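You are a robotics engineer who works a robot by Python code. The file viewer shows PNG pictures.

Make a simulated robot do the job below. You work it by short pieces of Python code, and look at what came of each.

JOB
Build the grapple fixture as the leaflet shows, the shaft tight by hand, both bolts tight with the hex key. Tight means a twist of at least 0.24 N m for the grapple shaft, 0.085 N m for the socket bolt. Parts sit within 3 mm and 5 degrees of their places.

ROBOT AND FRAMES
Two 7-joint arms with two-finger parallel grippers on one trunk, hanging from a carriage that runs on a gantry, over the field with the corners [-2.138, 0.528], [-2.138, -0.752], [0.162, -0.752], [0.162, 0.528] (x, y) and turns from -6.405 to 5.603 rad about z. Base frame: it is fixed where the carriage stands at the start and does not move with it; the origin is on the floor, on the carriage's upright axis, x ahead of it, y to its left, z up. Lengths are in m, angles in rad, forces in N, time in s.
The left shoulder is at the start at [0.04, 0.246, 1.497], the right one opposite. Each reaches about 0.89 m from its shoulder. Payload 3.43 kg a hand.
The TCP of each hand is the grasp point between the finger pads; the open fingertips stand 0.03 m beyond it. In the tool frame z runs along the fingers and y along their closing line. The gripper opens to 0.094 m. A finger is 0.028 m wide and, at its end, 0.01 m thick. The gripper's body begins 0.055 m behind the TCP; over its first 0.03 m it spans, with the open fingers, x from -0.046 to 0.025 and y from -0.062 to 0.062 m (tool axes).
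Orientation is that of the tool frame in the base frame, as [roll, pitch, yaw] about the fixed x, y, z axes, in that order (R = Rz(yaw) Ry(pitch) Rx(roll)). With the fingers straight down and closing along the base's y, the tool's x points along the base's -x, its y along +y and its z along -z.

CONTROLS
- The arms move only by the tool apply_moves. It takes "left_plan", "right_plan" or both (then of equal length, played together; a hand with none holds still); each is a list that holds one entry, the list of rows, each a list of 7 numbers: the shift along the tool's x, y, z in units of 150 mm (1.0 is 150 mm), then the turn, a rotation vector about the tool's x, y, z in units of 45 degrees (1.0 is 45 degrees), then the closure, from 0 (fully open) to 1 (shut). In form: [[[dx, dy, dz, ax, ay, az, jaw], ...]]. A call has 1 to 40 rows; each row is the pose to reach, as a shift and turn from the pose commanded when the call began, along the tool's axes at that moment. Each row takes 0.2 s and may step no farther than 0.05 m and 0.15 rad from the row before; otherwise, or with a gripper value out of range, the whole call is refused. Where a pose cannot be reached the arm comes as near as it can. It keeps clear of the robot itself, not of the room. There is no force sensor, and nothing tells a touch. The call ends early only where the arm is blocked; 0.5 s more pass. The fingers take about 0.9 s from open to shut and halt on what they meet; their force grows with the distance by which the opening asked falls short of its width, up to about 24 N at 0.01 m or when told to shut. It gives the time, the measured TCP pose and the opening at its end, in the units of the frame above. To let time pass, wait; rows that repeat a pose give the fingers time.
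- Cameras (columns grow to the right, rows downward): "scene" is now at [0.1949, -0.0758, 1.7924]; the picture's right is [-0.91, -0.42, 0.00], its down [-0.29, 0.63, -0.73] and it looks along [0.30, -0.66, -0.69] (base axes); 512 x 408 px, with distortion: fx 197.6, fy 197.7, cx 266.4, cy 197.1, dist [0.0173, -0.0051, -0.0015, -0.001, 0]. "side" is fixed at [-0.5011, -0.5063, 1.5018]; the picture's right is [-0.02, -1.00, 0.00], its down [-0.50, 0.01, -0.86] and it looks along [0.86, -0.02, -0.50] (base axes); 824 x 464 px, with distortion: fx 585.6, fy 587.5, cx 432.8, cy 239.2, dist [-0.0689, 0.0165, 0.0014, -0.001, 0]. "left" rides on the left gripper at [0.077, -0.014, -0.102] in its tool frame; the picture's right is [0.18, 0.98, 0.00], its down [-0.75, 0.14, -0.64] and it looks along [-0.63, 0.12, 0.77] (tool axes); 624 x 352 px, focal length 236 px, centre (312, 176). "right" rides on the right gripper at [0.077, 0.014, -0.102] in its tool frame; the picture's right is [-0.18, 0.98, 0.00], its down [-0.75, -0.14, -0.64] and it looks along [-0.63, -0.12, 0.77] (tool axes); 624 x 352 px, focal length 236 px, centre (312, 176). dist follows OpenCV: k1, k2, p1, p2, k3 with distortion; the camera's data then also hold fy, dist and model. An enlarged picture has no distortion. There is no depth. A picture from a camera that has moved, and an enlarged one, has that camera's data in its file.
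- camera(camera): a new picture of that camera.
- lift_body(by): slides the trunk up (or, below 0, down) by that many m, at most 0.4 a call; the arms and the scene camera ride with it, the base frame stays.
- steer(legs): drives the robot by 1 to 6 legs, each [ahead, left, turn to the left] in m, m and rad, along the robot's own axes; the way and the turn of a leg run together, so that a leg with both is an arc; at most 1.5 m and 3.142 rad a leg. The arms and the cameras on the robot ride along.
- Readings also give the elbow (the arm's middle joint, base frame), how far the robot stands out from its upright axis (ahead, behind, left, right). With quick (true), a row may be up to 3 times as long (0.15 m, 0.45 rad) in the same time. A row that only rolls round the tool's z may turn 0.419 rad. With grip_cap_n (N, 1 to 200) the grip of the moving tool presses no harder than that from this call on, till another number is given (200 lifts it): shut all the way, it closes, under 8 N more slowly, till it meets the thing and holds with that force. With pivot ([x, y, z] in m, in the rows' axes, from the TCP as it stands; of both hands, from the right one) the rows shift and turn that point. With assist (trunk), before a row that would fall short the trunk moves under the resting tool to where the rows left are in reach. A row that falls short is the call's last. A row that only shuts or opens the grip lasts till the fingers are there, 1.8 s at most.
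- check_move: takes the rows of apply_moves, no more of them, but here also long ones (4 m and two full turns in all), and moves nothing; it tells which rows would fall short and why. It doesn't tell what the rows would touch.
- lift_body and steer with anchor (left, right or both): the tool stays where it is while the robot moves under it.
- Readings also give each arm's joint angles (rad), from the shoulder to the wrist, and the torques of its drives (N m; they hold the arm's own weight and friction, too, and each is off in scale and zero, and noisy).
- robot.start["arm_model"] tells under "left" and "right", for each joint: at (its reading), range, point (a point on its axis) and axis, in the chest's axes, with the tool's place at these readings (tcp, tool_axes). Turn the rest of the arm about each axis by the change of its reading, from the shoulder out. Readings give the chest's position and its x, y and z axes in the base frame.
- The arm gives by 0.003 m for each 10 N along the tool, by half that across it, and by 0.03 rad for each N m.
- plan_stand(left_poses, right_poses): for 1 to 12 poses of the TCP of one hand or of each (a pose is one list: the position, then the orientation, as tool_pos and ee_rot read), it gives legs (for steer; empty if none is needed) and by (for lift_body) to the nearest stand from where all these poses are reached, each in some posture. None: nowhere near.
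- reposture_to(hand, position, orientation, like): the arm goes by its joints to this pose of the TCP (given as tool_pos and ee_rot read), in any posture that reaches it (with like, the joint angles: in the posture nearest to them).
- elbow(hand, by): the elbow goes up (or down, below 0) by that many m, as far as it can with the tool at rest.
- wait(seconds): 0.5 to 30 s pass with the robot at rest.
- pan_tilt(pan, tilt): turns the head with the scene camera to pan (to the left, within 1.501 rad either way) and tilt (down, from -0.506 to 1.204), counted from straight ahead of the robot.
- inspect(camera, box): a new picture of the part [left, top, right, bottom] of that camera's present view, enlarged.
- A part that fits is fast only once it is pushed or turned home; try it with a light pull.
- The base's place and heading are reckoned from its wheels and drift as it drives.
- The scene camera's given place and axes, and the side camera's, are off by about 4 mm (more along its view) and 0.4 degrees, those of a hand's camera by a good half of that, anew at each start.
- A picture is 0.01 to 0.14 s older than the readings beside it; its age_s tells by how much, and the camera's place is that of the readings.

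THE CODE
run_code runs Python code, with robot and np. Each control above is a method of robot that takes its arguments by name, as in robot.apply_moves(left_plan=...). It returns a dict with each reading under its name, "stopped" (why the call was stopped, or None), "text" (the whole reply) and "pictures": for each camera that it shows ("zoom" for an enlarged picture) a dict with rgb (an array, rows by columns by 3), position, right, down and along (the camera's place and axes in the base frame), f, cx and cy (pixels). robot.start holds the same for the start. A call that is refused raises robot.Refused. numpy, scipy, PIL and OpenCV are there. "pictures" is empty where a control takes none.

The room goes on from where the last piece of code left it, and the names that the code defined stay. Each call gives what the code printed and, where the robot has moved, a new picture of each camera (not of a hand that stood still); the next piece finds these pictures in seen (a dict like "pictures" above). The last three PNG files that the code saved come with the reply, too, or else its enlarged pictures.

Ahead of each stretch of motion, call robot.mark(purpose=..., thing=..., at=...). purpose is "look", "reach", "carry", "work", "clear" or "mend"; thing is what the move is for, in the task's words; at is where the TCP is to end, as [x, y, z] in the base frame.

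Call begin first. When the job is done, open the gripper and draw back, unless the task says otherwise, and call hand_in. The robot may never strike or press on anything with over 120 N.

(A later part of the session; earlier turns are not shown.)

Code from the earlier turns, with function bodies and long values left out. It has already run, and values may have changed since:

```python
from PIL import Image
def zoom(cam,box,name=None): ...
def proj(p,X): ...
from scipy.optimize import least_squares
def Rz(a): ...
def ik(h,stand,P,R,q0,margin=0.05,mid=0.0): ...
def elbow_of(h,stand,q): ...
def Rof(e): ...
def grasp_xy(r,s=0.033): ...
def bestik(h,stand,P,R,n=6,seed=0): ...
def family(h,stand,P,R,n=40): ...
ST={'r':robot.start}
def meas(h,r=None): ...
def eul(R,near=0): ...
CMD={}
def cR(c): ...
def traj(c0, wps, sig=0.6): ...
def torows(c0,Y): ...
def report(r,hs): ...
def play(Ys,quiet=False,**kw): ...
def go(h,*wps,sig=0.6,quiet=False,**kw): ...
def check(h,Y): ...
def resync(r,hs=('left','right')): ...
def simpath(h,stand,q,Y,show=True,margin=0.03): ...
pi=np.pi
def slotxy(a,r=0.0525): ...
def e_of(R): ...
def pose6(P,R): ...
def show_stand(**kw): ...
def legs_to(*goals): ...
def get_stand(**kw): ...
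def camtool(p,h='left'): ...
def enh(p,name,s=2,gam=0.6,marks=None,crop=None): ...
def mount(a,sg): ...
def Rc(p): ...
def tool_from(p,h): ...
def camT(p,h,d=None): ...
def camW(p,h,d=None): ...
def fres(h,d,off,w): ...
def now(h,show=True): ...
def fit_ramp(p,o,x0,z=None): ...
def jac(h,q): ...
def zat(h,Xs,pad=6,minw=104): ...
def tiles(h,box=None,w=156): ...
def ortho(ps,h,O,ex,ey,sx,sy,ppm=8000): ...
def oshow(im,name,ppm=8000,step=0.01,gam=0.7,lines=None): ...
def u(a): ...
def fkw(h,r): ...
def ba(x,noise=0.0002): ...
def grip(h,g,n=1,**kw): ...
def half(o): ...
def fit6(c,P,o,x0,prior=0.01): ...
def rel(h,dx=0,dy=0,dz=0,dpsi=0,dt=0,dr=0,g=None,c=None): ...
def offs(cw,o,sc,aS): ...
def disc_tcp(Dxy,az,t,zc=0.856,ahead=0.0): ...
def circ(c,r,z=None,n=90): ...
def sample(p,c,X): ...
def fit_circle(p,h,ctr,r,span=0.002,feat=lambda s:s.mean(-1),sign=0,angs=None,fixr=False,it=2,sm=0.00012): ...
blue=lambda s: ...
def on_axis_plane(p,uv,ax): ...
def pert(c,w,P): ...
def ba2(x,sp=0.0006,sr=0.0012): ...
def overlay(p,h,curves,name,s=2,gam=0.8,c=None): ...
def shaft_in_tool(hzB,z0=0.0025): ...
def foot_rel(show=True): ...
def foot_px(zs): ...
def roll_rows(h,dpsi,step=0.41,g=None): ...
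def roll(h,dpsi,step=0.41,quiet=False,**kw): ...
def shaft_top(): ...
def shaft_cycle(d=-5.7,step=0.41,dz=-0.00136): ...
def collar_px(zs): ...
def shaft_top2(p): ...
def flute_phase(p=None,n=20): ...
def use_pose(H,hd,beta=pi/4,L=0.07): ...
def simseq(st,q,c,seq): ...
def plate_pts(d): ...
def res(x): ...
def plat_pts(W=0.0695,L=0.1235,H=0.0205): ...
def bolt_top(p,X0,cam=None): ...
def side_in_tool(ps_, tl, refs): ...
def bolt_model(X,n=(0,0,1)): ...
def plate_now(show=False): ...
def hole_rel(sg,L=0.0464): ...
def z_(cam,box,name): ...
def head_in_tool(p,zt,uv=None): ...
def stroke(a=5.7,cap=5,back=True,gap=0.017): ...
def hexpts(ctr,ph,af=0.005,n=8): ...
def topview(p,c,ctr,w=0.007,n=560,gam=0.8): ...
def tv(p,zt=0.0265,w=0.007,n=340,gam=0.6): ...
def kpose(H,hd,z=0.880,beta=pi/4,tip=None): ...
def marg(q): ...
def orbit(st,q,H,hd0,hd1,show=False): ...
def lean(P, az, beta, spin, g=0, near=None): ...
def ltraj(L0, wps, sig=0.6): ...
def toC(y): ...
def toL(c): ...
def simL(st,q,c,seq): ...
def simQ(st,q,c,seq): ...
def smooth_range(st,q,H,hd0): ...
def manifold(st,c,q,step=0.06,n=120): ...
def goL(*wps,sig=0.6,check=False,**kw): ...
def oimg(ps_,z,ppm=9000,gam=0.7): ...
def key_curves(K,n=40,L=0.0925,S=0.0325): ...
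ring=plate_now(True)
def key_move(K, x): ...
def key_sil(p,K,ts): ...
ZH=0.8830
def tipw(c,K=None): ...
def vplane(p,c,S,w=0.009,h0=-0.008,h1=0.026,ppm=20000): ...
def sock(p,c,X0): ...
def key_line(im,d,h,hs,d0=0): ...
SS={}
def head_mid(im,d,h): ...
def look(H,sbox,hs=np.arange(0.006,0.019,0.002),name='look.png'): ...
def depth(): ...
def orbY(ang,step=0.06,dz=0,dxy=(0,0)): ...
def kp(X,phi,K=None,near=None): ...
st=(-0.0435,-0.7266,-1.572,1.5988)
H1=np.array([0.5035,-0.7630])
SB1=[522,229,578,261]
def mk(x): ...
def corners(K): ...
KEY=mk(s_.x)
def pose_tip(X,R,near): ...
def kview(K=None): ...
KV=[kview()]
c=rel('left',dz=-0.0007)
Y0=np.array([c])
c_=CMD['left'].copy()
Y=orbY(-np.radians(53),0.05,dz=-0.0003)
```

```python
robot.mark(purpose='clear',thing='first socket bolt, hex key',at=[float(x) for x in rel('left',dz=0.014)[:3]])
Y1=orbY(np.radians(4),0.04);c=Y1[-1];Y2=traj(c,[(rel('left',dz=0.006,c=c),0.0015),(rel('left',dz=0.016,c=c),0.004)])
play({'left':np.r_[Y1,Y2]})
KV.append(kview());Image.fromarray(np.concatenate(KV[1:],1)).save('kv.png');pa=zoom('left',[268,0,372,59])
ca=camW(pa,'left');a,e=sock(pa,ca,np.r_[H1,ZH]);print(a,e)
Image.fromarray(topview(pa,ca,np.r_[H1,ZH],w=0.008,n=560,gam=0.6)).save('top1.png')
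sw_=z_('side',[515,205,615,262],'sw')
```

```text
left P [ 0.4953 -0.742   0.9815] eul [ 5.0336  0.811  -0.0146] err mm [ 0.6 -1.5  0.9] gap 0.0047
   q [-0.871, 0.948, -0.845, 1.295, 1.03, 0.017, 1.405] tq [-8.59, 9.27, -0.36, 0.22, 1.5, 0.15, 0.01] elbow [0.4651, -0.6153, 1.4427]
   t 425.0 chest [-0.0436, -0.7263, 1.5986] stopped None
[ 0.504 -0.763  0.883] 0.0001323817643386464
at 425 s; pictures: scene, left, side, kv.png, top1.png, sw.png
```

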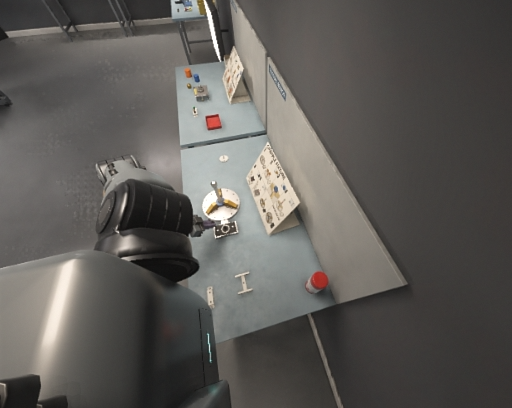

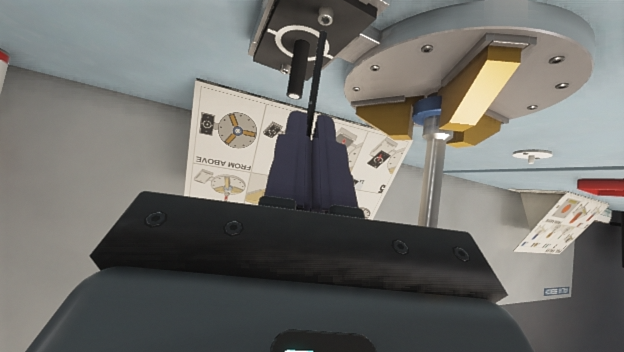

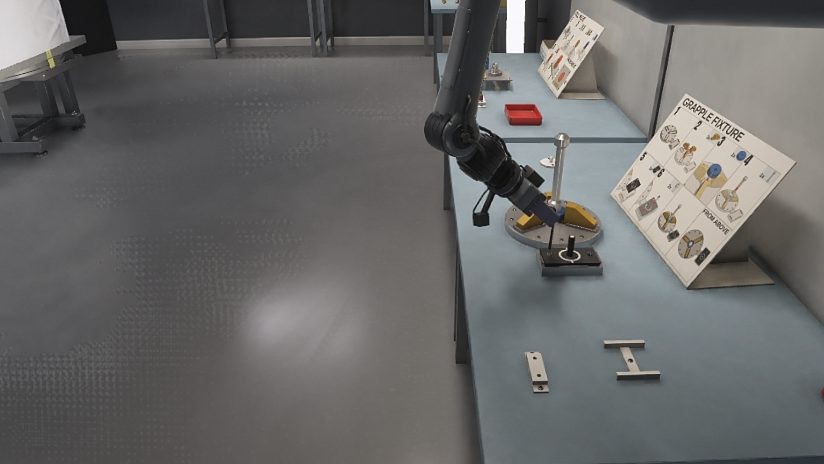

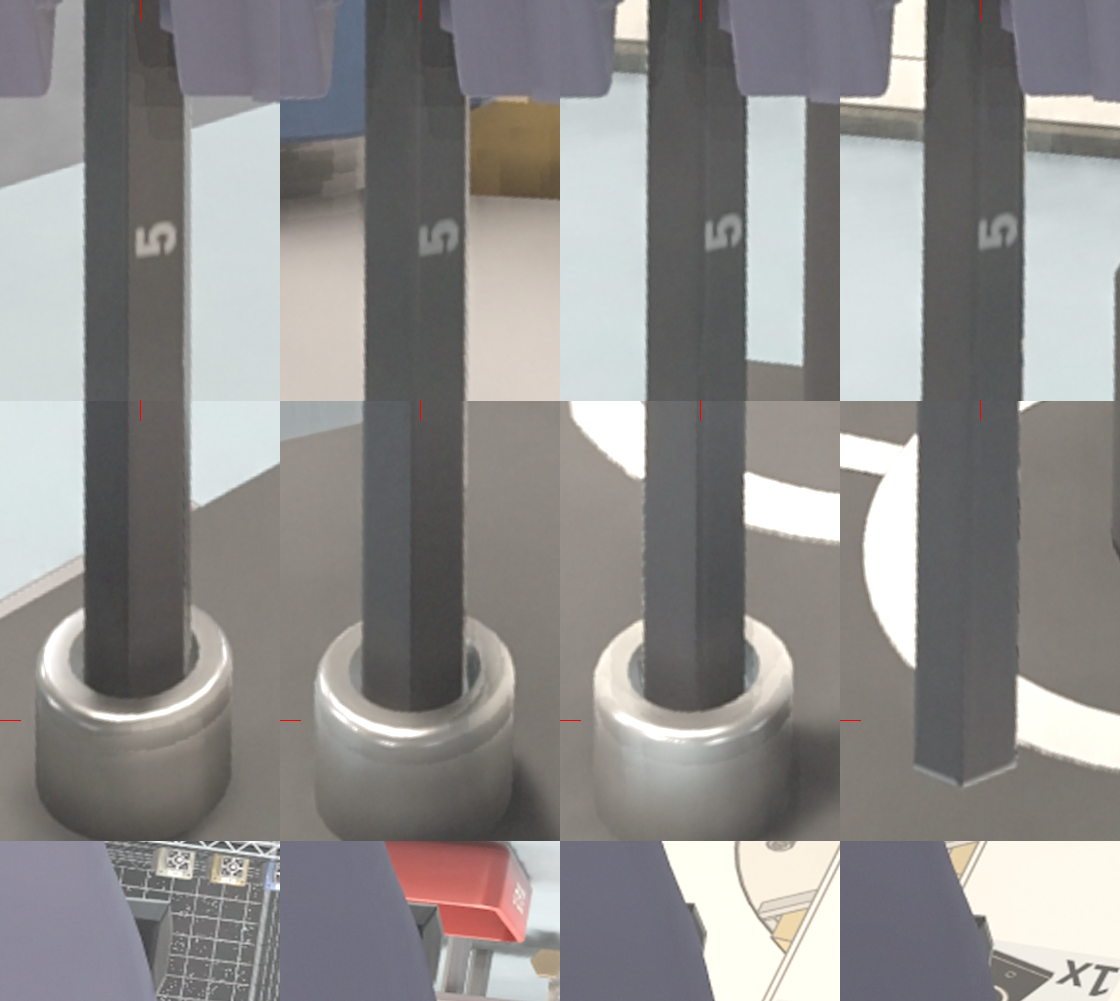

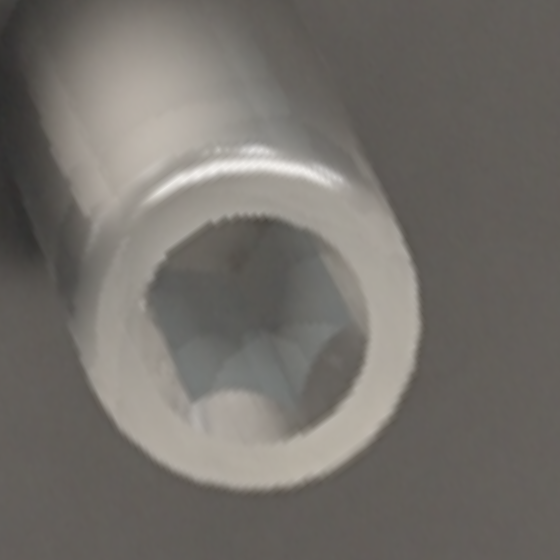

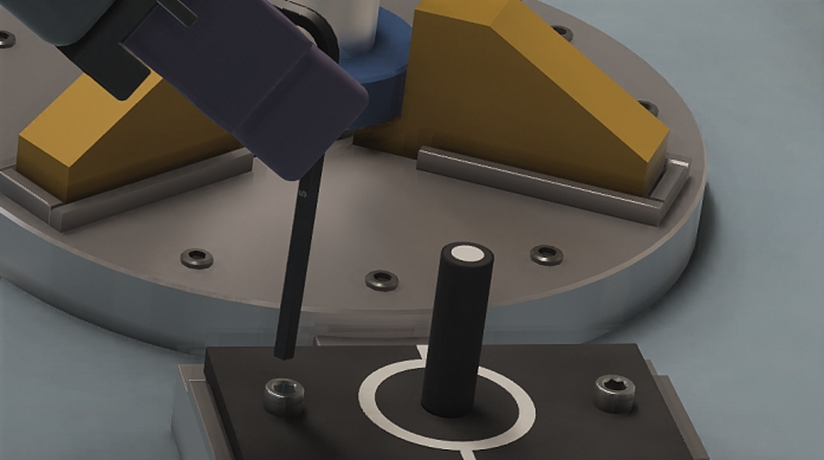

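```python
sw_=zoom('side',[515,215,595,260]);S=SS[tuple(SB1)]
im,d,h,n,v=vplane(sw_,sw_,S,h0=-0.008,h1=0.056);o=key_line(im,d,h,np.arange(0.02,0.053,0.004));print((o[:,:2]*1000).round(2).T);ss=np.polyfit(o[:,0],o[:,1],1)[0]
P,Rw=tool_from(pa,'left');pb=zoom('left',[268,20,372,79]);cb=camW(pb,'left');Sx=P+Rw@KEY['T']
im,d,h,nh,vh=vplane(pb,cb,Sx,h0=0,h1=0.03);o=key_line(im,d,h,np.arange(0.014,0.029,0.002));print((o[:,:2]*1000).round(2).T);sh=np.polyfit(o[:,0],o[:,1],1)[0]
up=np.linalg.solve(np.array([n[:2],nh[:2]]),[ss,sh]);aw=-np.r_[up,1];aw/=np.linalg.norm(aw);print(aw);an=Rw.T@aw
G=KEY['T']-0.0768*KEY['a'];cT=camT(pa,'left')
sy=np.array([0,1.,0]);sy-=KEY['a']*(KEY['a']@sy);sy/=np.linalg.norm(sy)
kv2X=lambda x,y:KEY['T']-(0.016-(y-400)/20000)*KEY['a']-((x-140)/20000)*sy
obs=proj(cT,np.array([kv2X(961-840,785),kv2X(914-840,766),kv2X(1017-840,765)]))
idx=[np.argmin(np.linalg.norm(proj(cT,corners(mk([-0.001,0.0005,-0.1])))-o_,axis=1)) for o_ in obs];print(idx)
s_=least_squares(lambda x:(proj(cT,corners(mk(x))[idx])-obs).ravel(),[0,0,-0.1],x_scale=[1e-3,1e-3,0.02]);print(s_.x,s_.fun.round(2))
KEY3=KEY;KEY=mk(s_.x);print(KEY,np.degrees(np.arccos(KEY['s'][1])))
overlay(pa,'x',key_curves(KEY),'ov2.png',c=cT,gam=0.5)
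pc=zoom('left',[290,90,394,200]);overlay(pc,'x',key_curves(KEY,S=0.0328),'ov.png',c=camT(pc,'left'),gam=0.5)
```

```text
[[20.   24.   28.   32.   36.   40.   44.   48.   52.  ]
 [-1.05 -0.95 -0.8  -0.7  -0.65 -0.5  -0.35 -0.25 -0.15]]
[[14.   16.   18.   20.   22.   24.   26.   28.  ]
 [-0.6  -0.63 -0.63 -0.55 -0.6  -0.55 -0.55 -0.55]]
[-0.0068  0.0309 -0.9995]
[np.int64(5), np.int64(0), np.int64(4)]
[-0.0019  0.0001 -0.0993] [-0.56 -0.44  0.23  0.52  0.34 -0.07]
{'T': array([0.048 , 0.0005, 0.0748]), 'a': array([0.7455, 0.0114, 0.6664]), 's': array([ 0.3261,  0.8657, -0.3797])} 30.03224397384645
at 425 s; pictures: ov2.png, ov.png
```

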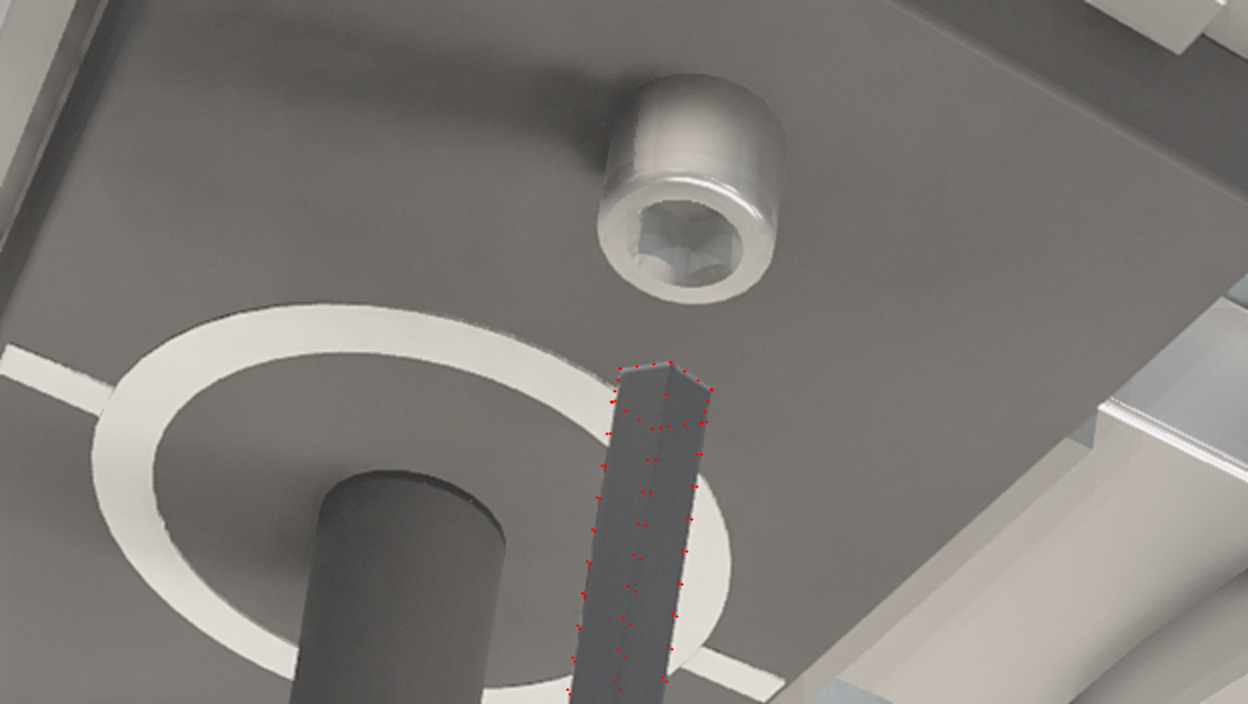

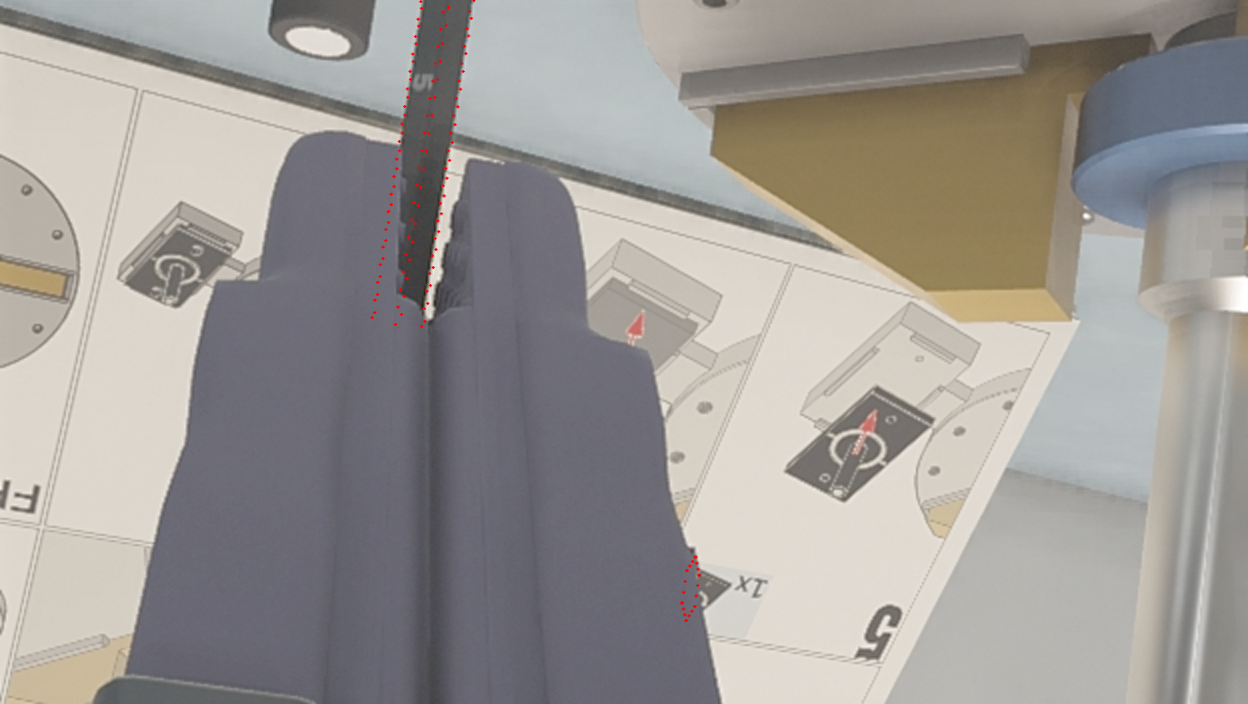

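```python
def lay(X,gam=np.radians(17),g=0):
    a=KEY['a'];s=KEY['s'];A=np.c_[a,s,np.cross(a,s)];aw=np.array([1.,0,0]);sw=np.array([0,-np.cos(gam),np.sin(gam)]);R=np.c_[aw,sw,np.cross(aw,sw)]@A.T
    return np.r_[np.array(X)-R@KEY['T'],eul(R,pi),g]
put=lay([0.2658,-0.8235,0.8648]);print(put,toL(put))
for yy in (-0.0125,-0.003,0.003,0.0125,0.016): print(yy,put[:3]+cR(put)@[-0.014,yy,0.03])
print('body',[(put[:3]+cR(put)@[-0.046,yy,-0.055]).round(3) for yy in (-0.062,0.062)])
c=CMD['left'];L0=toL(c);print(L0)
hv=rel('left',dz=0.02,c=put)
w1=rel('left',dx=-0.012,dy=0.004,dz=0.025)
w2=toC(np.r_[0.42,-0.755,1.025,L0[3]-0.55,0.75*L0[4]+0.25*toL(put)[4],0.75*L0[5]+0.25*toL(put)[5],0])
w3=rel('left',dx=0.02,dz=0.085,c=put)
wps=[(w1,0.012),(w2,0.022,0.13),(w3,0.026,0.13),(rel('left',dz=0.045,c=put),0.016),(hv,0.008)]
Y=goL(*wps,check=True);T=np.array([tipw(c_) for c_ in Y]);print(T[::2].round(3))
q=np.array(ST['r']['left_joint angles']);Q,e=simpath('left',st,q,Y);print(Q[::3].round(2),e,np.abs(np.diff(Q,axis=0)).max(0).round(2))
```

```text
[ 0.1801 -0.8293  0.8878  2.9535 -0.7091 -0.3015  0.    ] [ 0.1801 -0.8293  0.8878  3.0659  0.7352  0.1936  0.    ]
-0.0125 [ 0.1896 -0.8099  0.8598]
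-0.003 [ 0.1897 -0.8192  0.8576]
0.003 [ 0.1897 -0.825   0.8563]
0.0125 [ 0.1898 -0.8343  0.8541]
0.016 [ 0.1899 -0.8377  0.8533]
body [array([ 0.108, -0.772,  0.912]), array([ 0.11 , -0.893,  0.884])]
[ 0.4947 -0.7405  0.9806  5.0322  0.2413 -0.774   0.    ]
28 left hand would fall short: row 20, 21, 22, 23, 24, 25, 26, 27, 28 (row 20: the arm would meet the robot's body; short by 0.021 m and 0.14 rad; another posture of the arm reaches the last pose; with assist the robot looks for a place from which the rows are in reach)
[[ 0.5   -0.761  0.896]
 [ 0.491 -0.758  0.913]
 [ 0.48  -0.754  0.925]
 [ 0.468 -0.751  0.937]
 [ 0.452 -0.752  0.946]
 [ 0.43  -0.757  0.947]
 [ 0.405 -0.766  0.95 ]
 [ 0.377 -0.778  0.953]
 [ 0.348 -0.792  0.954]
 [ 0.317 -0.808  0.953]
 [ 0.287 -0.822  0.946]
 [ 0.271 -0.823  0.92 ]
 [ 0.266 -0.824  0.899]
 [ 0.266 -0.824  0.886]]
[[-0.88  0.95 -0.84  1.3   1.03  0.01  1.41]
 [-0.94  1.02 -0.86  1.47  1.08 -0.08  1.28]
 [-0.92  1.09 -0.91  1.72  1.08 -0.37  0.75]
 [-0.83  1.03 -0.94  1.87  1.08 -0.65  0.16]
 [-0.67  0.85 -0.99  1.89  1.22 -0.93 -0.54]
 [-0.69  0.38 -0.69  1.8   1.43 -0.92 -1.56]
 [-0.64 -0.19 -0.3   1.64  1.43 -0.58 -2.42]
 [-0.5  -0.37 -0.18  1.4   1.44 -0.43 -2.65]
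 [-0.41 -0.37 -0.17  1.18  1.41 -0.43 -2.52]
 [-0.37 -0.37 -0.15  1.1   1.38 -0.43 -2.46]] 0.0056079642693447175 [0.09 0.25 0.25 0.09 0.11 0.13 0.41]
at 425 s; pictures: scene, side
```

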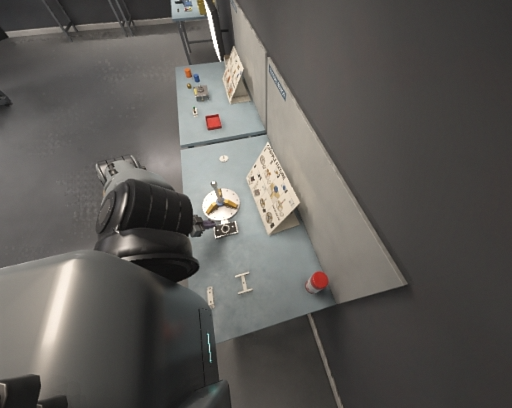

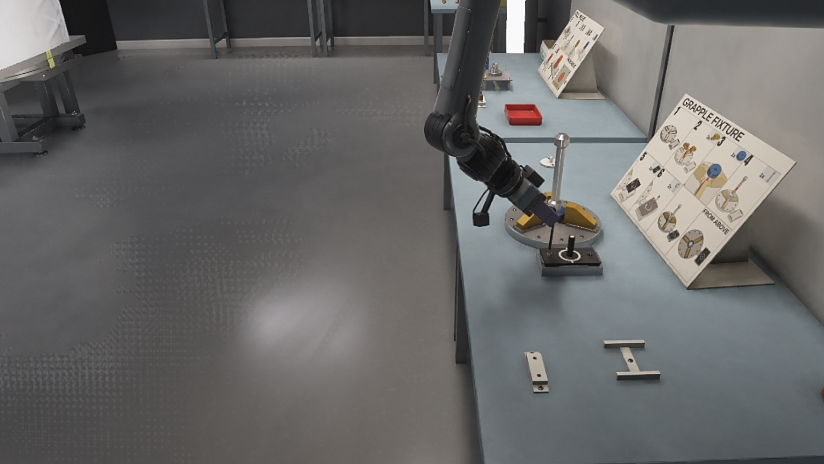

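```python
Lp=toL(put);res=[]
import itertools
for xm,ym,sp,ly in itertools.product((0.42,0.36),(-0.78,-0.83),(5.3,4.6,3.9,3.3),(-0.4,0.0,0.3)):
    lx=np.sqrt(max(0.78**2-ly**2,0));w2=toC(np.r_[xm,ym,1.02,sp,lx,ly,0])
    wp=[(w1,0.012),(w2,0.022,0.13),(w3,0.026,0.13),(rel('left',dz=0.045,c=put),0.016),(hv,0.008)]
    Y=ltraj(toL(c),[(toL(w[0]),*w[1:]) for w in wp]);Q,e=simpath('left',st,q,Y)
    res.append((min(marg(x).min() for x in Q),xm,ym,sp,ly,len(Y),e,Q[-1].round(2),np.abs(np.diff(Q,axis=0)).max().round(2)))
for r_ in sorted(res,key=lambda t:-t[0])[:8]: print(r_)
for qq in manifold(st,put,np.array([0.05,0.35,-1.56,1.23,0.36,-1.66,-0.4]))[::6]: print(qq.round(2),elbow_of('left',st,qq)[3].round(2))
```

```text
(np.float64(0.14860412984180393), 0.36, -0.83, 3.9, 0.3, 30, np.float64(0.00015582478446329206), array([-0.08,  0.41, -1.17,  1.37, -0.12, -1.72, -0.35]), np.float64(0.15))
(np.float64(0.14810400058359474), 0.36, -0.83, 3.3, 0.3, 33, np.float64(0.0001547362422764435), array([-0.08,  0.41, -1.18,  1.37, -0.08, -1.72, -0.38]), np.float64(0.15))
(np.float64(0.14719030690736923), 0.36, -0.78, 3.9, 0.3, 30, np.float64(0.00014987268780710587), array([-0.06,  0.41, -1.25,  1.37,  0.16, -1.72, -0.56]), np.float64(0.15))
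(np.float64(0.1454299172177156), 0.36, -0.78, 3.3, 0.3, 33, np.float64(0.00016268615520918456), array([-0.06,  0.41, -1.26,  1.37,  0.18, -1.72, -0.58]), np.float64(0.16))
(np.float64(0.14421378212059932), 0.36, -0.83, 4.6, 0.3, 32, np.float64(0.00016965181144463674), array([-0.08,  0.41, -1.16,  1.37, -0.15, -1.72, -0.33]), np.float64(0.19))
(np.float64(0.14234314460409148), 0.36, -0.78, 4.6, 0.3, 32, np.float64(0.00015513094593418326), array([-0.06,  0.41, -1.25,  1.37,  0.17, -1.72, -0.57]), np.float64(0.2))
(np.float64(0.14227360810770762), 0.36, -0.83, 5.3, 0.3, 37, np.float64(0.00019780290973553797), array([-0.08,  0.41, -1.16,  1.37, -0.14, -1.72, -0.34]), np.float64(0.2))
(np.float64(0.13697210060964804), 0.36, -0.78, 5.3, 0.3, 37, np.float64(0.00019268885494041186), array([-0.06,  0.41, -1.27,  1.37,  0.24, -1.72, -0.62]), np.float64(0.31))
[ 0.14  0.2  -1.22  0.94 -1.39 -1.49  0.85] [ 0.24 -0.82  1.27]
[ 0.06  0.24 -1.1   1.03 -1.22 -1.6   0.62] [ 0.26 -0.8   1.26]
[ 0.    0.28 -1.06  1.12 -0.98 -1.64  0.38] [ 0.27 -0.78  1.27]
[-0.03  0.32 -1.08  1.19 -0.72 -1.66  0.15] [ 0.28 -0.77  1.27]
[-0.05  0.35 -1.12  1.24 -0.45 -1.66 -0.08] [ 0.29 -0.76  1.27]
[-0.06  0.37 -1.17  1.27 -0.18 -1.66 -0.3 ] [ 0.3  -0.76  1.27]
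[-0.06  0.37 -1.23  1.27  0.1  -1.66 -0.52] [ 0.3  -0.76  1.27]
[-0.05  0.36 -1.3   1.25  0.38 -1.66 -0.74] [ 0.29 -0.76  1.27]
[-0.05  0.33 -1.35  1.21  0.65 -1.66 -0.96] [ 0.28 -0.76  1.27]
[-0.04  0.28 -1.38  1.14  0.91 -1.65 -1.19] [ 0.27 -0.76  1.27]
[-0.05  0.22 -1.37  1.06  1.16 -1.61 -1.43] [ 0.25 -0.75  1.26]
[-0.09  0.14 -1.29  0.96  1.36 -1.53 -1.67] [ 0.22 -0.75  1.26]
at 425 s; pictures: none, as the robot has not moved
```

```python
w2=toC(np.r_[0.36,-0.815,1.015,3.7,0.72,0.28,0])
wps=[(w1,0.012),(w2,0.02,0.12),(rel('left',dx=0.02,dz=0.075,c=put),0.022,0.12),(rel('left',dz=0.042,c=put),0.014),(hv,0.008)]
Y=goL(*wps,check=True);T=np.array([tipw(c_) for c_ in Y]);print(np.c_[T,np.linalg.norm(T[:,:2]-ring[:2],axis=1)][::2].round(3))
Q,e=simpath('left',st,q,Y);print(Q[::3].round(2),e,np.abs(np.diff(Q,axis=0)).max(0).round(2))
print(robot.check_move(left_plan=[torows(CMD['left'],np.r_[Y,[put]])])['text'])
```

```text
33 left hand would fall short: row 20, 21, 22, 23, 24, 25, 26, 27, 28, 29, 30, 31, 32, 33 (row 20: the arm would meet the robot's body; short by 0.004 m and 0.017 rad; another posture of the arm reaches the last pose; with assist the robot looks for a place from which the rows are in reach)
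[[ 0.5   -0.761  0.896  0.045]
 [ 0.492 -0.758  0.913  0.049]
 [ 0.487 -0.754  0.92   0.054]
 [ 0.483 -0.75   0.924  0.059]
 [ 0.479 -0.748  0.932  0.062]
 [ 0.473 -0.749  0.943  0.064]
 [ 0.466 -0.752  0.956  0.066]
 [ 0.457 -0.758  0.971  0.067]
 [ 0.446 -0.768  0.985  0.069]
 [ 0.426 -0.779  0.99   0.082]
 [ 0.389 -0.791  0.977  0.116]
 [ 0.35  -0.803  0.963  0.154]
 [ 0.311 -0.816  0.949  0.194]
 [ 0.281 -0.823  0.93   0.225]
 [ 0.268 -0.824  0.908  0.237]
 [ 0.266 -0.824  0.891  0.239]
 [ 0.266 -0.824  0.885  0.239]]
[[-0.88  0.95 -0.84  1.3   1.03  0.02  1.41]
 [-0.94  1.02 -0.86  1.46  1.07 -0.09  1.3 ]
 [-0.9   1.12 -0.88  1.71  0.98 -0.43  0.89]
 [-0.81  1.14 -0.89  1.86  0.87 -0.78  0.5 ]
 [-0.67  1.09 -0.9   1.94  0.77 -1.14  0.14]
 [-0.52  1.01 -0.9   1.94  0.56 -1.48 -0.13]
 [-0.41  0.87 -0.87  1.88  0.36 -1.73 -0.36]
 [-0.26  0.76 -1.04  1.81  0.21 -1.79 -0.38]
 [-0.15  0.61 -1.14  1.7   0.09 -1.83 -0.45]
 [-0.1   0.49 -1.2   1.54  0.04 -1.8  -0.48]
 [-0.08  0.42 -1.21  1.41  0.04 -1.74 -0.47]] 0.0001518292327272377 [0.06 0.05 0.06 0.09 0.09 0.12 0.14]
left hand would fall short: row 20, 21, 22, 23, 24, 25, 26, 27, 28, 29, 30, 31, 32, 33, 34 (row 20: the arm would meet the robot's body; short by 0.004 m and 0.017 rad; another posture of the arm reaches the last pose; with assist the robot looks for a place from which the rows are in reach)
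at 425 s; pictures: scene, side
```

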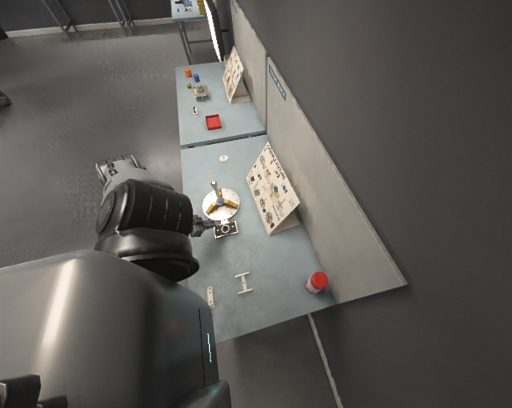

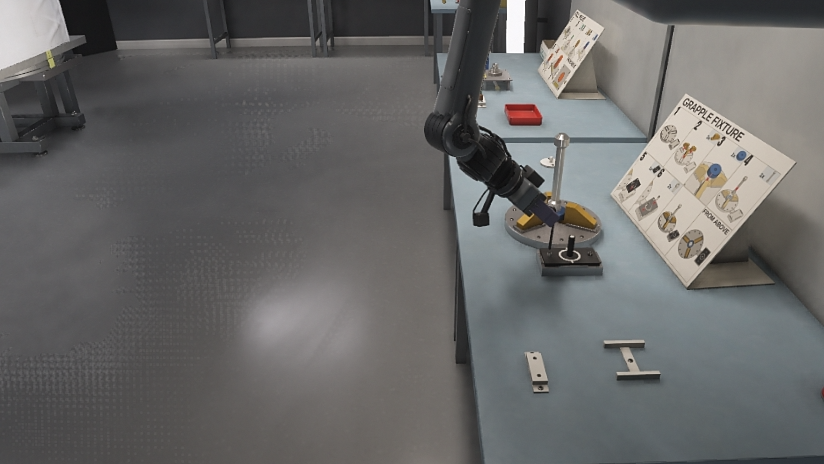

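```python
end=rel('left',dx=0.186,dz=0.055,c=put)
w2=toC(np.r_[0.40,-0.805,1.0,3.8,0.73,0.15,0])
wps=[(w1,0.012),(w2,0.02,0.12),(end,0.016,0.12)]
Y=goL(*wps,check=True);T=np.array([tipw(c_) for c_ in Y]);print(np.c_[T,np.linalg.norm(T[:,:2]-ring[:2],axis=1)][::2].round(3))
Q,e=simpath('left',st,q,Y);print(Q[::3].round(2),Q[-1].round(2),e,np.abs(np.diff(Q,axis=0)).max(0).round(2))
print(robot.check_move(left_plan=[torows(CMD['left'],np.r_[Y,[rel('left',dz=-0.055,c=end)]])])['text'])
```

```text
24 every row is in reach
[[ 0.5   -0.761  0.896  0.045]
 [ 0.492 -0.758  0.913  0.049]
 [ 0.49  -0.754  0.918  0.053]
 [ 0.492 -0.75   0.921  0.056]
 [ 0.492 -0.748  0.928  0.058]
 [ 0.491 -0.749  0.938  0.058]
 [ 0.488 -0.752  0.95   0.055]
 [ 0.483 -0.759  0.963  0.05 ]
 [ 0.476 -0.77   0.971  0.044]
 [ 0.469 -0.788  0.957  0.039]
 [ 0.461 -0.806  0.938  0.043]
 [ 0.453 -0.822  0.921  0.054]]
[[-0.88  0.95 -0.84  1.3   1.04  0.01  1.41]
 [-0.94  1.02 -0.86  1.47  1.07 -0.1   1.29]
 [-0.89  1.11 -0.88  1.68  0.98 -0.43  0.87]
 [-0.8   1.12 -0.89  1.82  0.87 -0.78  0.47]
 [-0.65  1.08 -0.92  1.87  0.78 -1.12  0.09]
 [-0.47  1.01 -0.97  1.85  0.63 -1.46 -0.2 ]
 [-0.39  0.91 -0.93  1.76  0.41 -1.54 -0.44]
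 [-0.33  0.82 -0.92  1.65  0.21 -1.54 -0.68]] [-0.31  0.79 -0.92  1.62  0.15 -1.54 -0.74] 0.00018182619367766156 [0.07 0.04 0.03 0.08 0.08 0.12 0.14]
every row is in reach
at 425 s; pictures: scene, side
```

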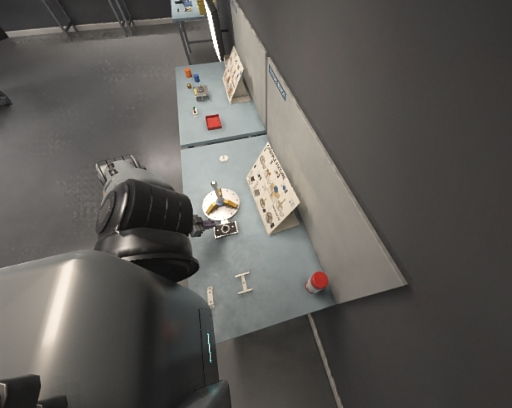

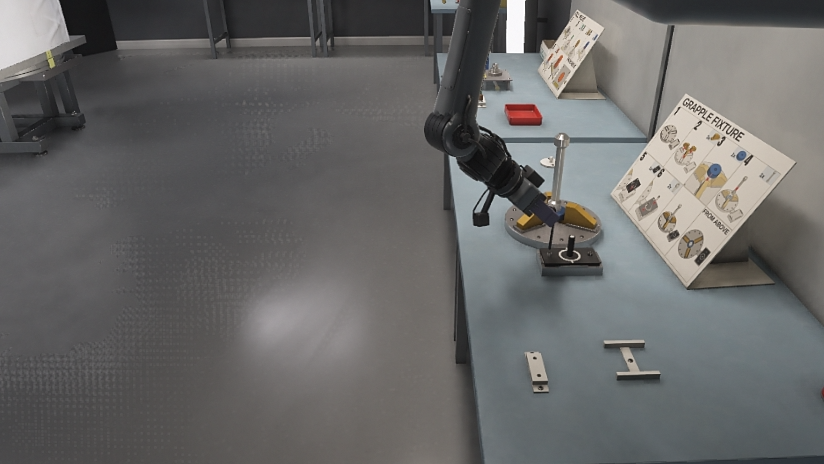

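```python
robot.mark(purpose='carry',thing='hex key',at=[float(x) for x in put[:3]])
r=goL(*wps)
if not r['stopped']:
    x,y,th=ST['r']['robot x, y, heading'];r=robot.steer(legs=legs_to((x-0.186,y,th)));print(r['stopped'],r['robot x, y, heading']);resync(r);report(r,['left'])
    goL((rel('left',dz=0.018,c=put),0.008))
    kt5=[zoom('left',b) for b in ([258,140,362,199],[258,95,362,154],[258,50,362,109],[258,5,362,64],[330,50,434,109],[330,140,434,199])]
    Image.fromarray(oimg(kt5,0.8615)).save('ko.png');tl=now('left');print('tip',tipw(tl),'axis',cR(tl)@KEY['a'])
```

```text
left P [ 0.3666 -0.8311  0.9443] eul [ 2.9576 -0.71   -0.2966] err mm [ 0.5 -1.8  1.5] gap 0.0047
   q [-0.302, 0.794, -0.916, 1.62, 0.126, -1.539, -0.717] tq [-0.25, 7.99, 2.1, 4.99, 0.34, -0.64, 0.09] elbow [0.4275, -0.7087, 1.3483]
   t 430.2 chest [-0.0436, -0.7262, 1.5986] stopped None
None [-0.2297, -0.7275, -1.566]
left P [ 0.172  -0.8291  0.9434] eul [ 2.9616 -0.712  -0.2926] err mm [0. 0. 0.] gap 0.0047
   q [-0.302, 0.794, -0.918, 1.62, 0.127, -1.539, -0.717] tq [0.49, 9.72, 2.7, 5.02, 0.33, -0.88, 0.15] elbow [0.2359, -0.7054, 1.3466]
   t 431.6 chest [-0.236, -0.7266, 1.5991] stopped None
left P [ 0.1817 -0.8295  0.9069] eul [ 2.9526 -0.711  -0.3076] err mm [ 1.6 -0.2  1.1] gap 0.0047
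   q [-0.253, 0.723, -0.942, 1.449, 0.11, -1.452, -0.716] tq [0.58, 8.1, 2.18, 4.66, 0.35, -0.7, 0.03] elbow [0.2182, -0.7155, 1.3314]
   t 433.4 chest [-0.2362, -0.7274, 1.5993] stopped None
left cam-TCP [ 0.1823 -0.829   0.9061] [ 2.9498 -0.7132 -0.3089] minus cmd mm [2.15 0.31 0.25] mrad [-3.7 -4.  -7.4]
tip [ 0.2681 -0.823   0.8835] axis [1.     0.0012 0.005 ]
at 433 s; pictures: scene, right, left, side, ko.png
```

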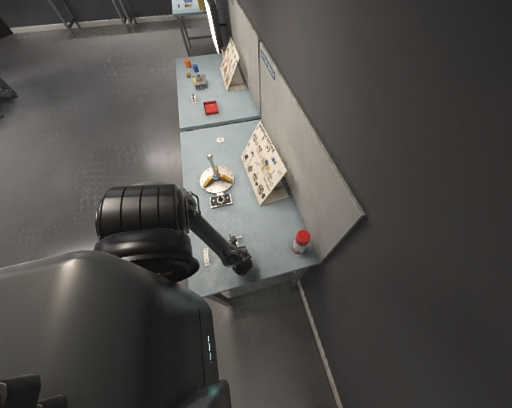

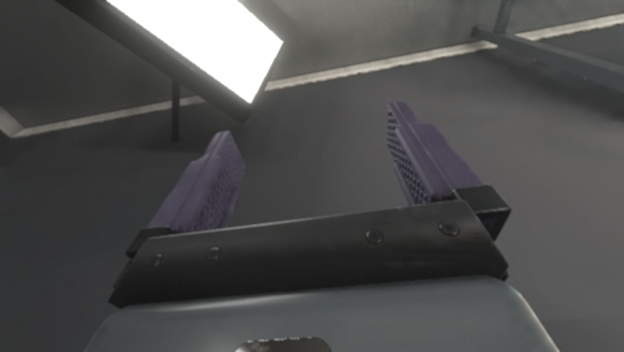

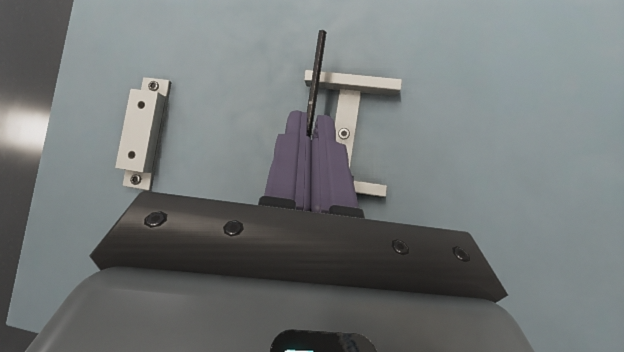

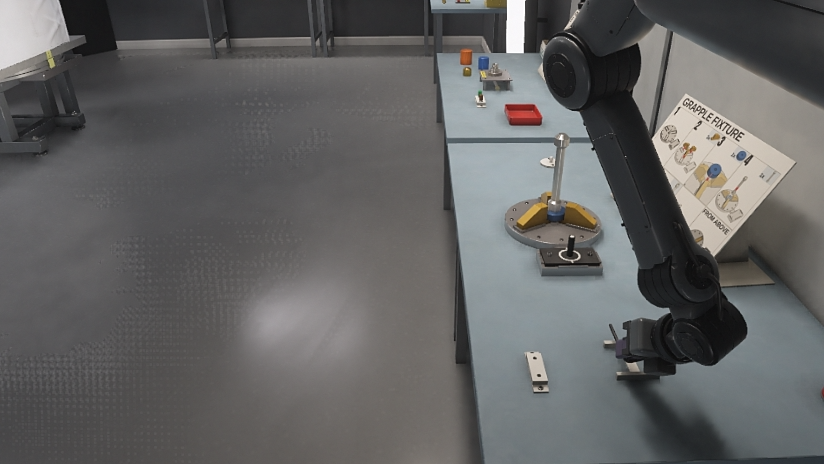

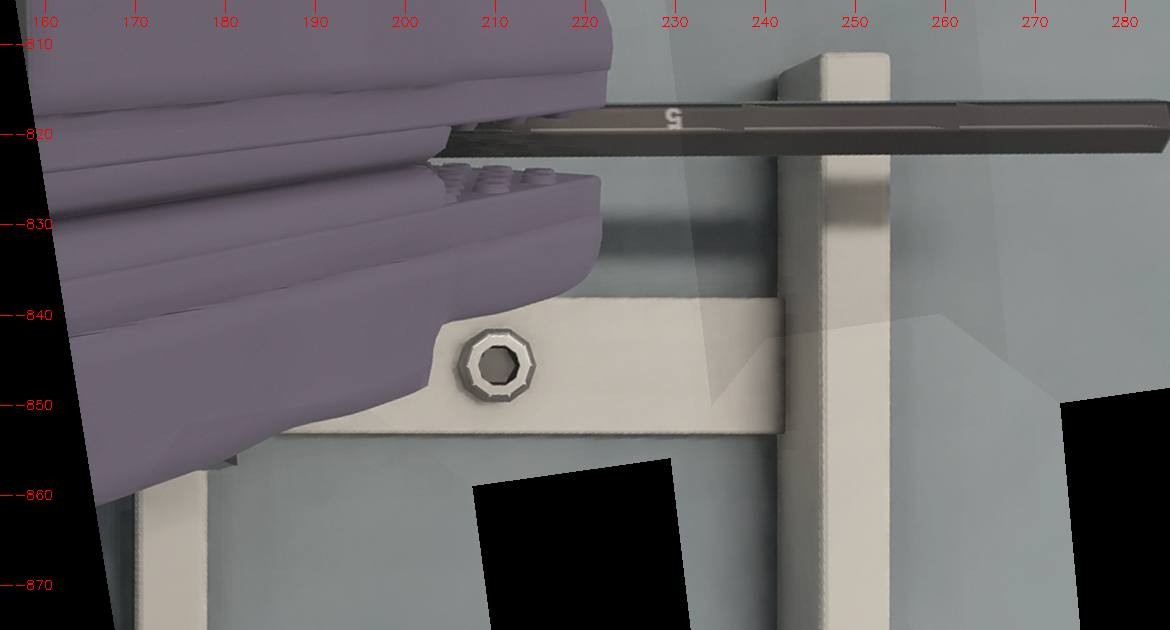

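```python
goL((rel('left',dx=-0.0018,dz=-0.010),0.005),(rel('left',dx=-0.0018,dz=-0.0186),0.002))
kt5=[zoom('left',b) for b in ([258,140,362,199],[258,95,362,154],[258,50,362,109],[258,5,362,64],[330,30,434,89],[330,140,434,199])]
Image.fromarray(oimg(kt5,0.8615)).save('ko.png');tl=now('left');print('tip',tipw(tl),'axis',cR(tl)@KEY['a'])
sk=z_('side',[590,322,660,362],'sk')
```

```text
left P [ 0.1802 -0.8305  0.8889] eul [ 2.9506 -0.711  -0.3096] err mm [ 1.9 -1.2  1.7] gap 0.0047
   q [-0.22, 0.679, -0.965, 1.36, 0.108, -1.414, -0.71] tq [0.43, 7.4, 2.15, 4.0, 0.25, 0.03, 0.14] elbow [0.2021, -0.7268, 1.3218]
   t 435.3 chest [-0.236, -0.7275, 1.5994] stopped None
left cam-TCP [ 0.1809 -0.8304  0.8886] [ 2.9518 -0.712  -0.3099] minus cmd mm [ 2.58 -1.04  1.35] mrad [-1.7 -2.8 -8.4]
tip [ 0.2666 -0.8241  0.8659] axis [1.     0.0038 0.004 ]
at 435 s; pictures: scene, left, side, ko.png, sk.png
```

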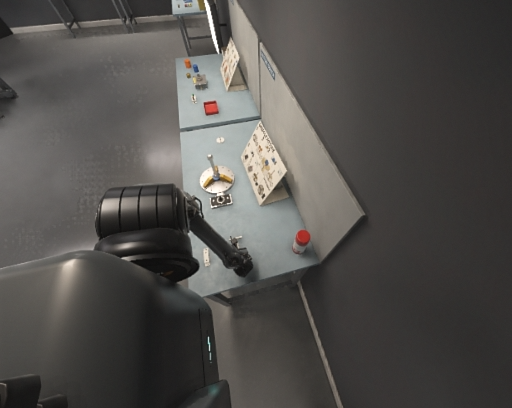

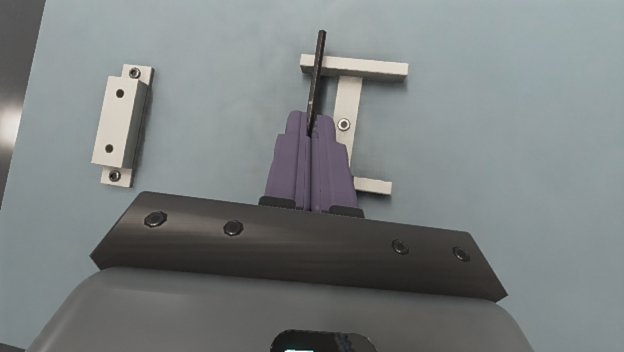

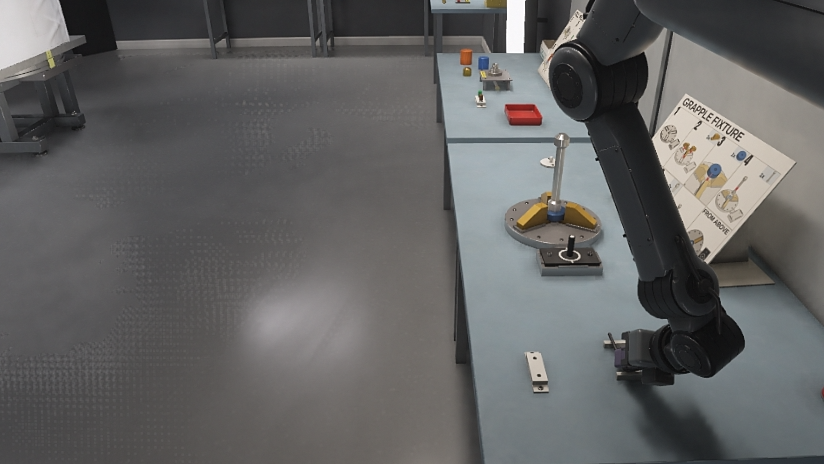

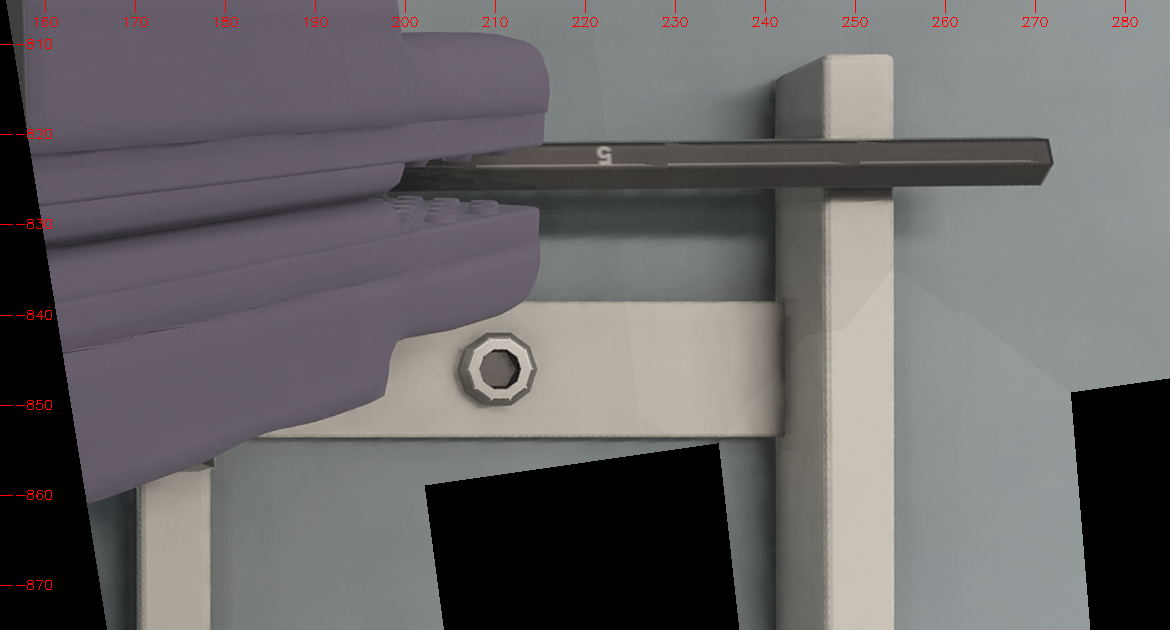

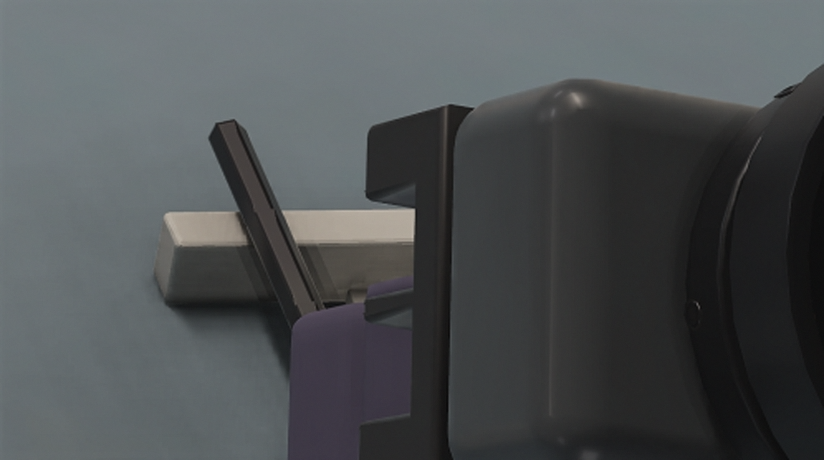

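```python
robot.mark(purpose='clear',thing='hex key',at=[0.14,-0.83,1.03])
grip('left',0.012)
kt5=[zoom('left',b) for b in ([258,140,362,199],[258,95,362,154],[258,50,362,109],[258,5,362,64],[330,30,434,89],[330,140,434,199])]
Image.fromarray(oimg(kt5,0.864)).save('ko.png');sk=z_('side',[590,322,660,362],'sk')
```

```text
left P [ 0.1795 -0.8321  0.8874] eul [ 2.9506 -0.711  -0.3096] err mm [ 1.2 -2.8  0.2] gap 0.0112
   q [-0.218, 0.677, -0.965, 1.354, 0.106, -1.412, -0.71] tq [0.87, 6.9, 1.3, 3.99, 0.35, -0.62, -0.03] elbow [0.2023, -0.7214, 1.3218]
   t 436.1 chest [-0.2362, -0.7275, 1.5993] stopped None
at 436 s; pictures: scene, left, side, ko.png, sk.png
```

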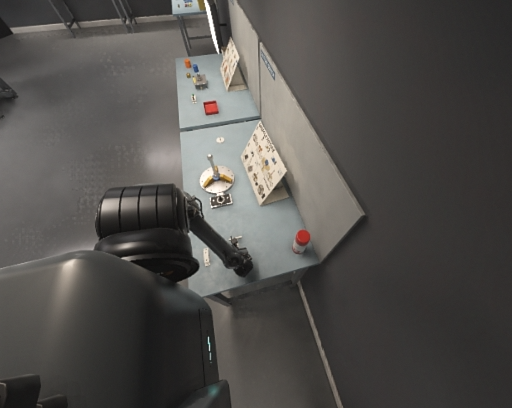

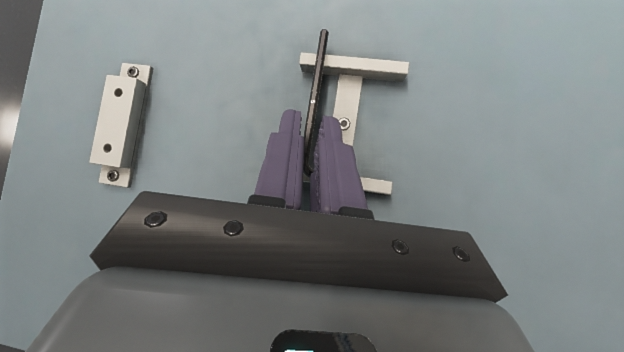

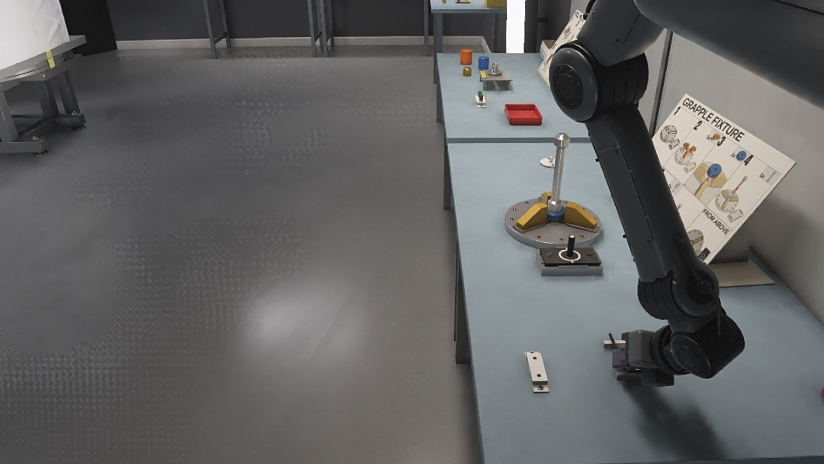

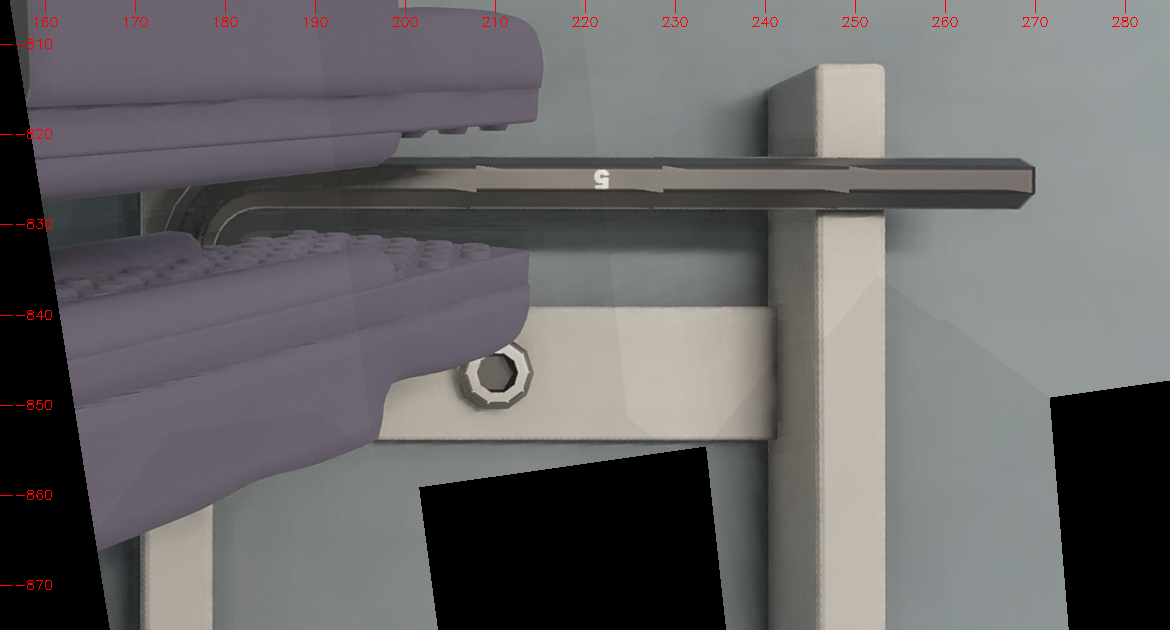

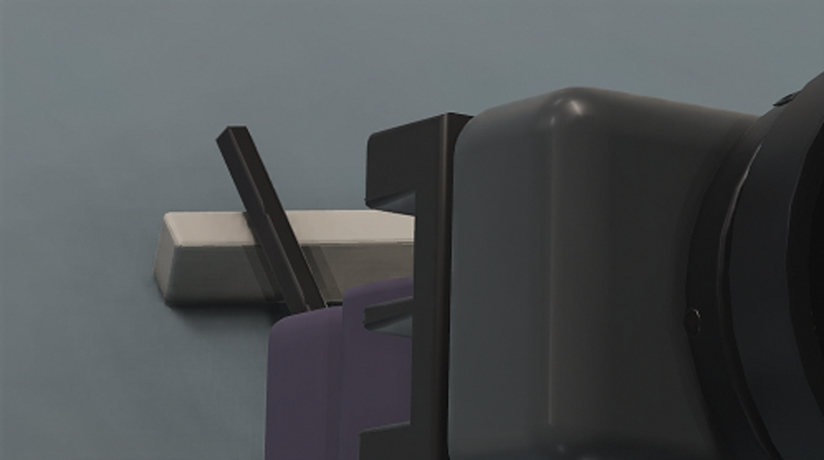

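```python
c=CMD['left']
fin=toC(np.r_[0.16,-0.83,1.06,toL(c)[3],0.3,0.05,0.094])
wps=[(rel('left',dy=-0.003,dz=0.014,g=0.014),0.004),(rel('left',dy=-0.008,dz=0.04,g=0.04),0.012),(fin,0.025,0.1)]
Y=goL(*wps,check=True)
goL(*wps)
sk=z_('side',[585,325,685,390],'sk');sf=z_('side',[480,125,680,285],'sf')
```

```text
14 every row is in reach
left P [ 0.1622 -0.8321  1.0607] eul [ 3.0536 -0.293  -0.0816] err mm [ 2.2 -2.1  0.7] gap 0.0929
   q [-0.991, 0.401, 0.185, 2.189, -0.349, -1.297, -1.105] tq [-5.37, 3.55, 2.74, 7.82, 0.23, -0.32, 0.04] elbow [0.1488, -0.5258, 1.4042]
   t 439.4 chest [-0.2349, -0.7276, 1.5983] stopped None
at 439 s; pictures: scene, left, side, sk.png, sf.png
```

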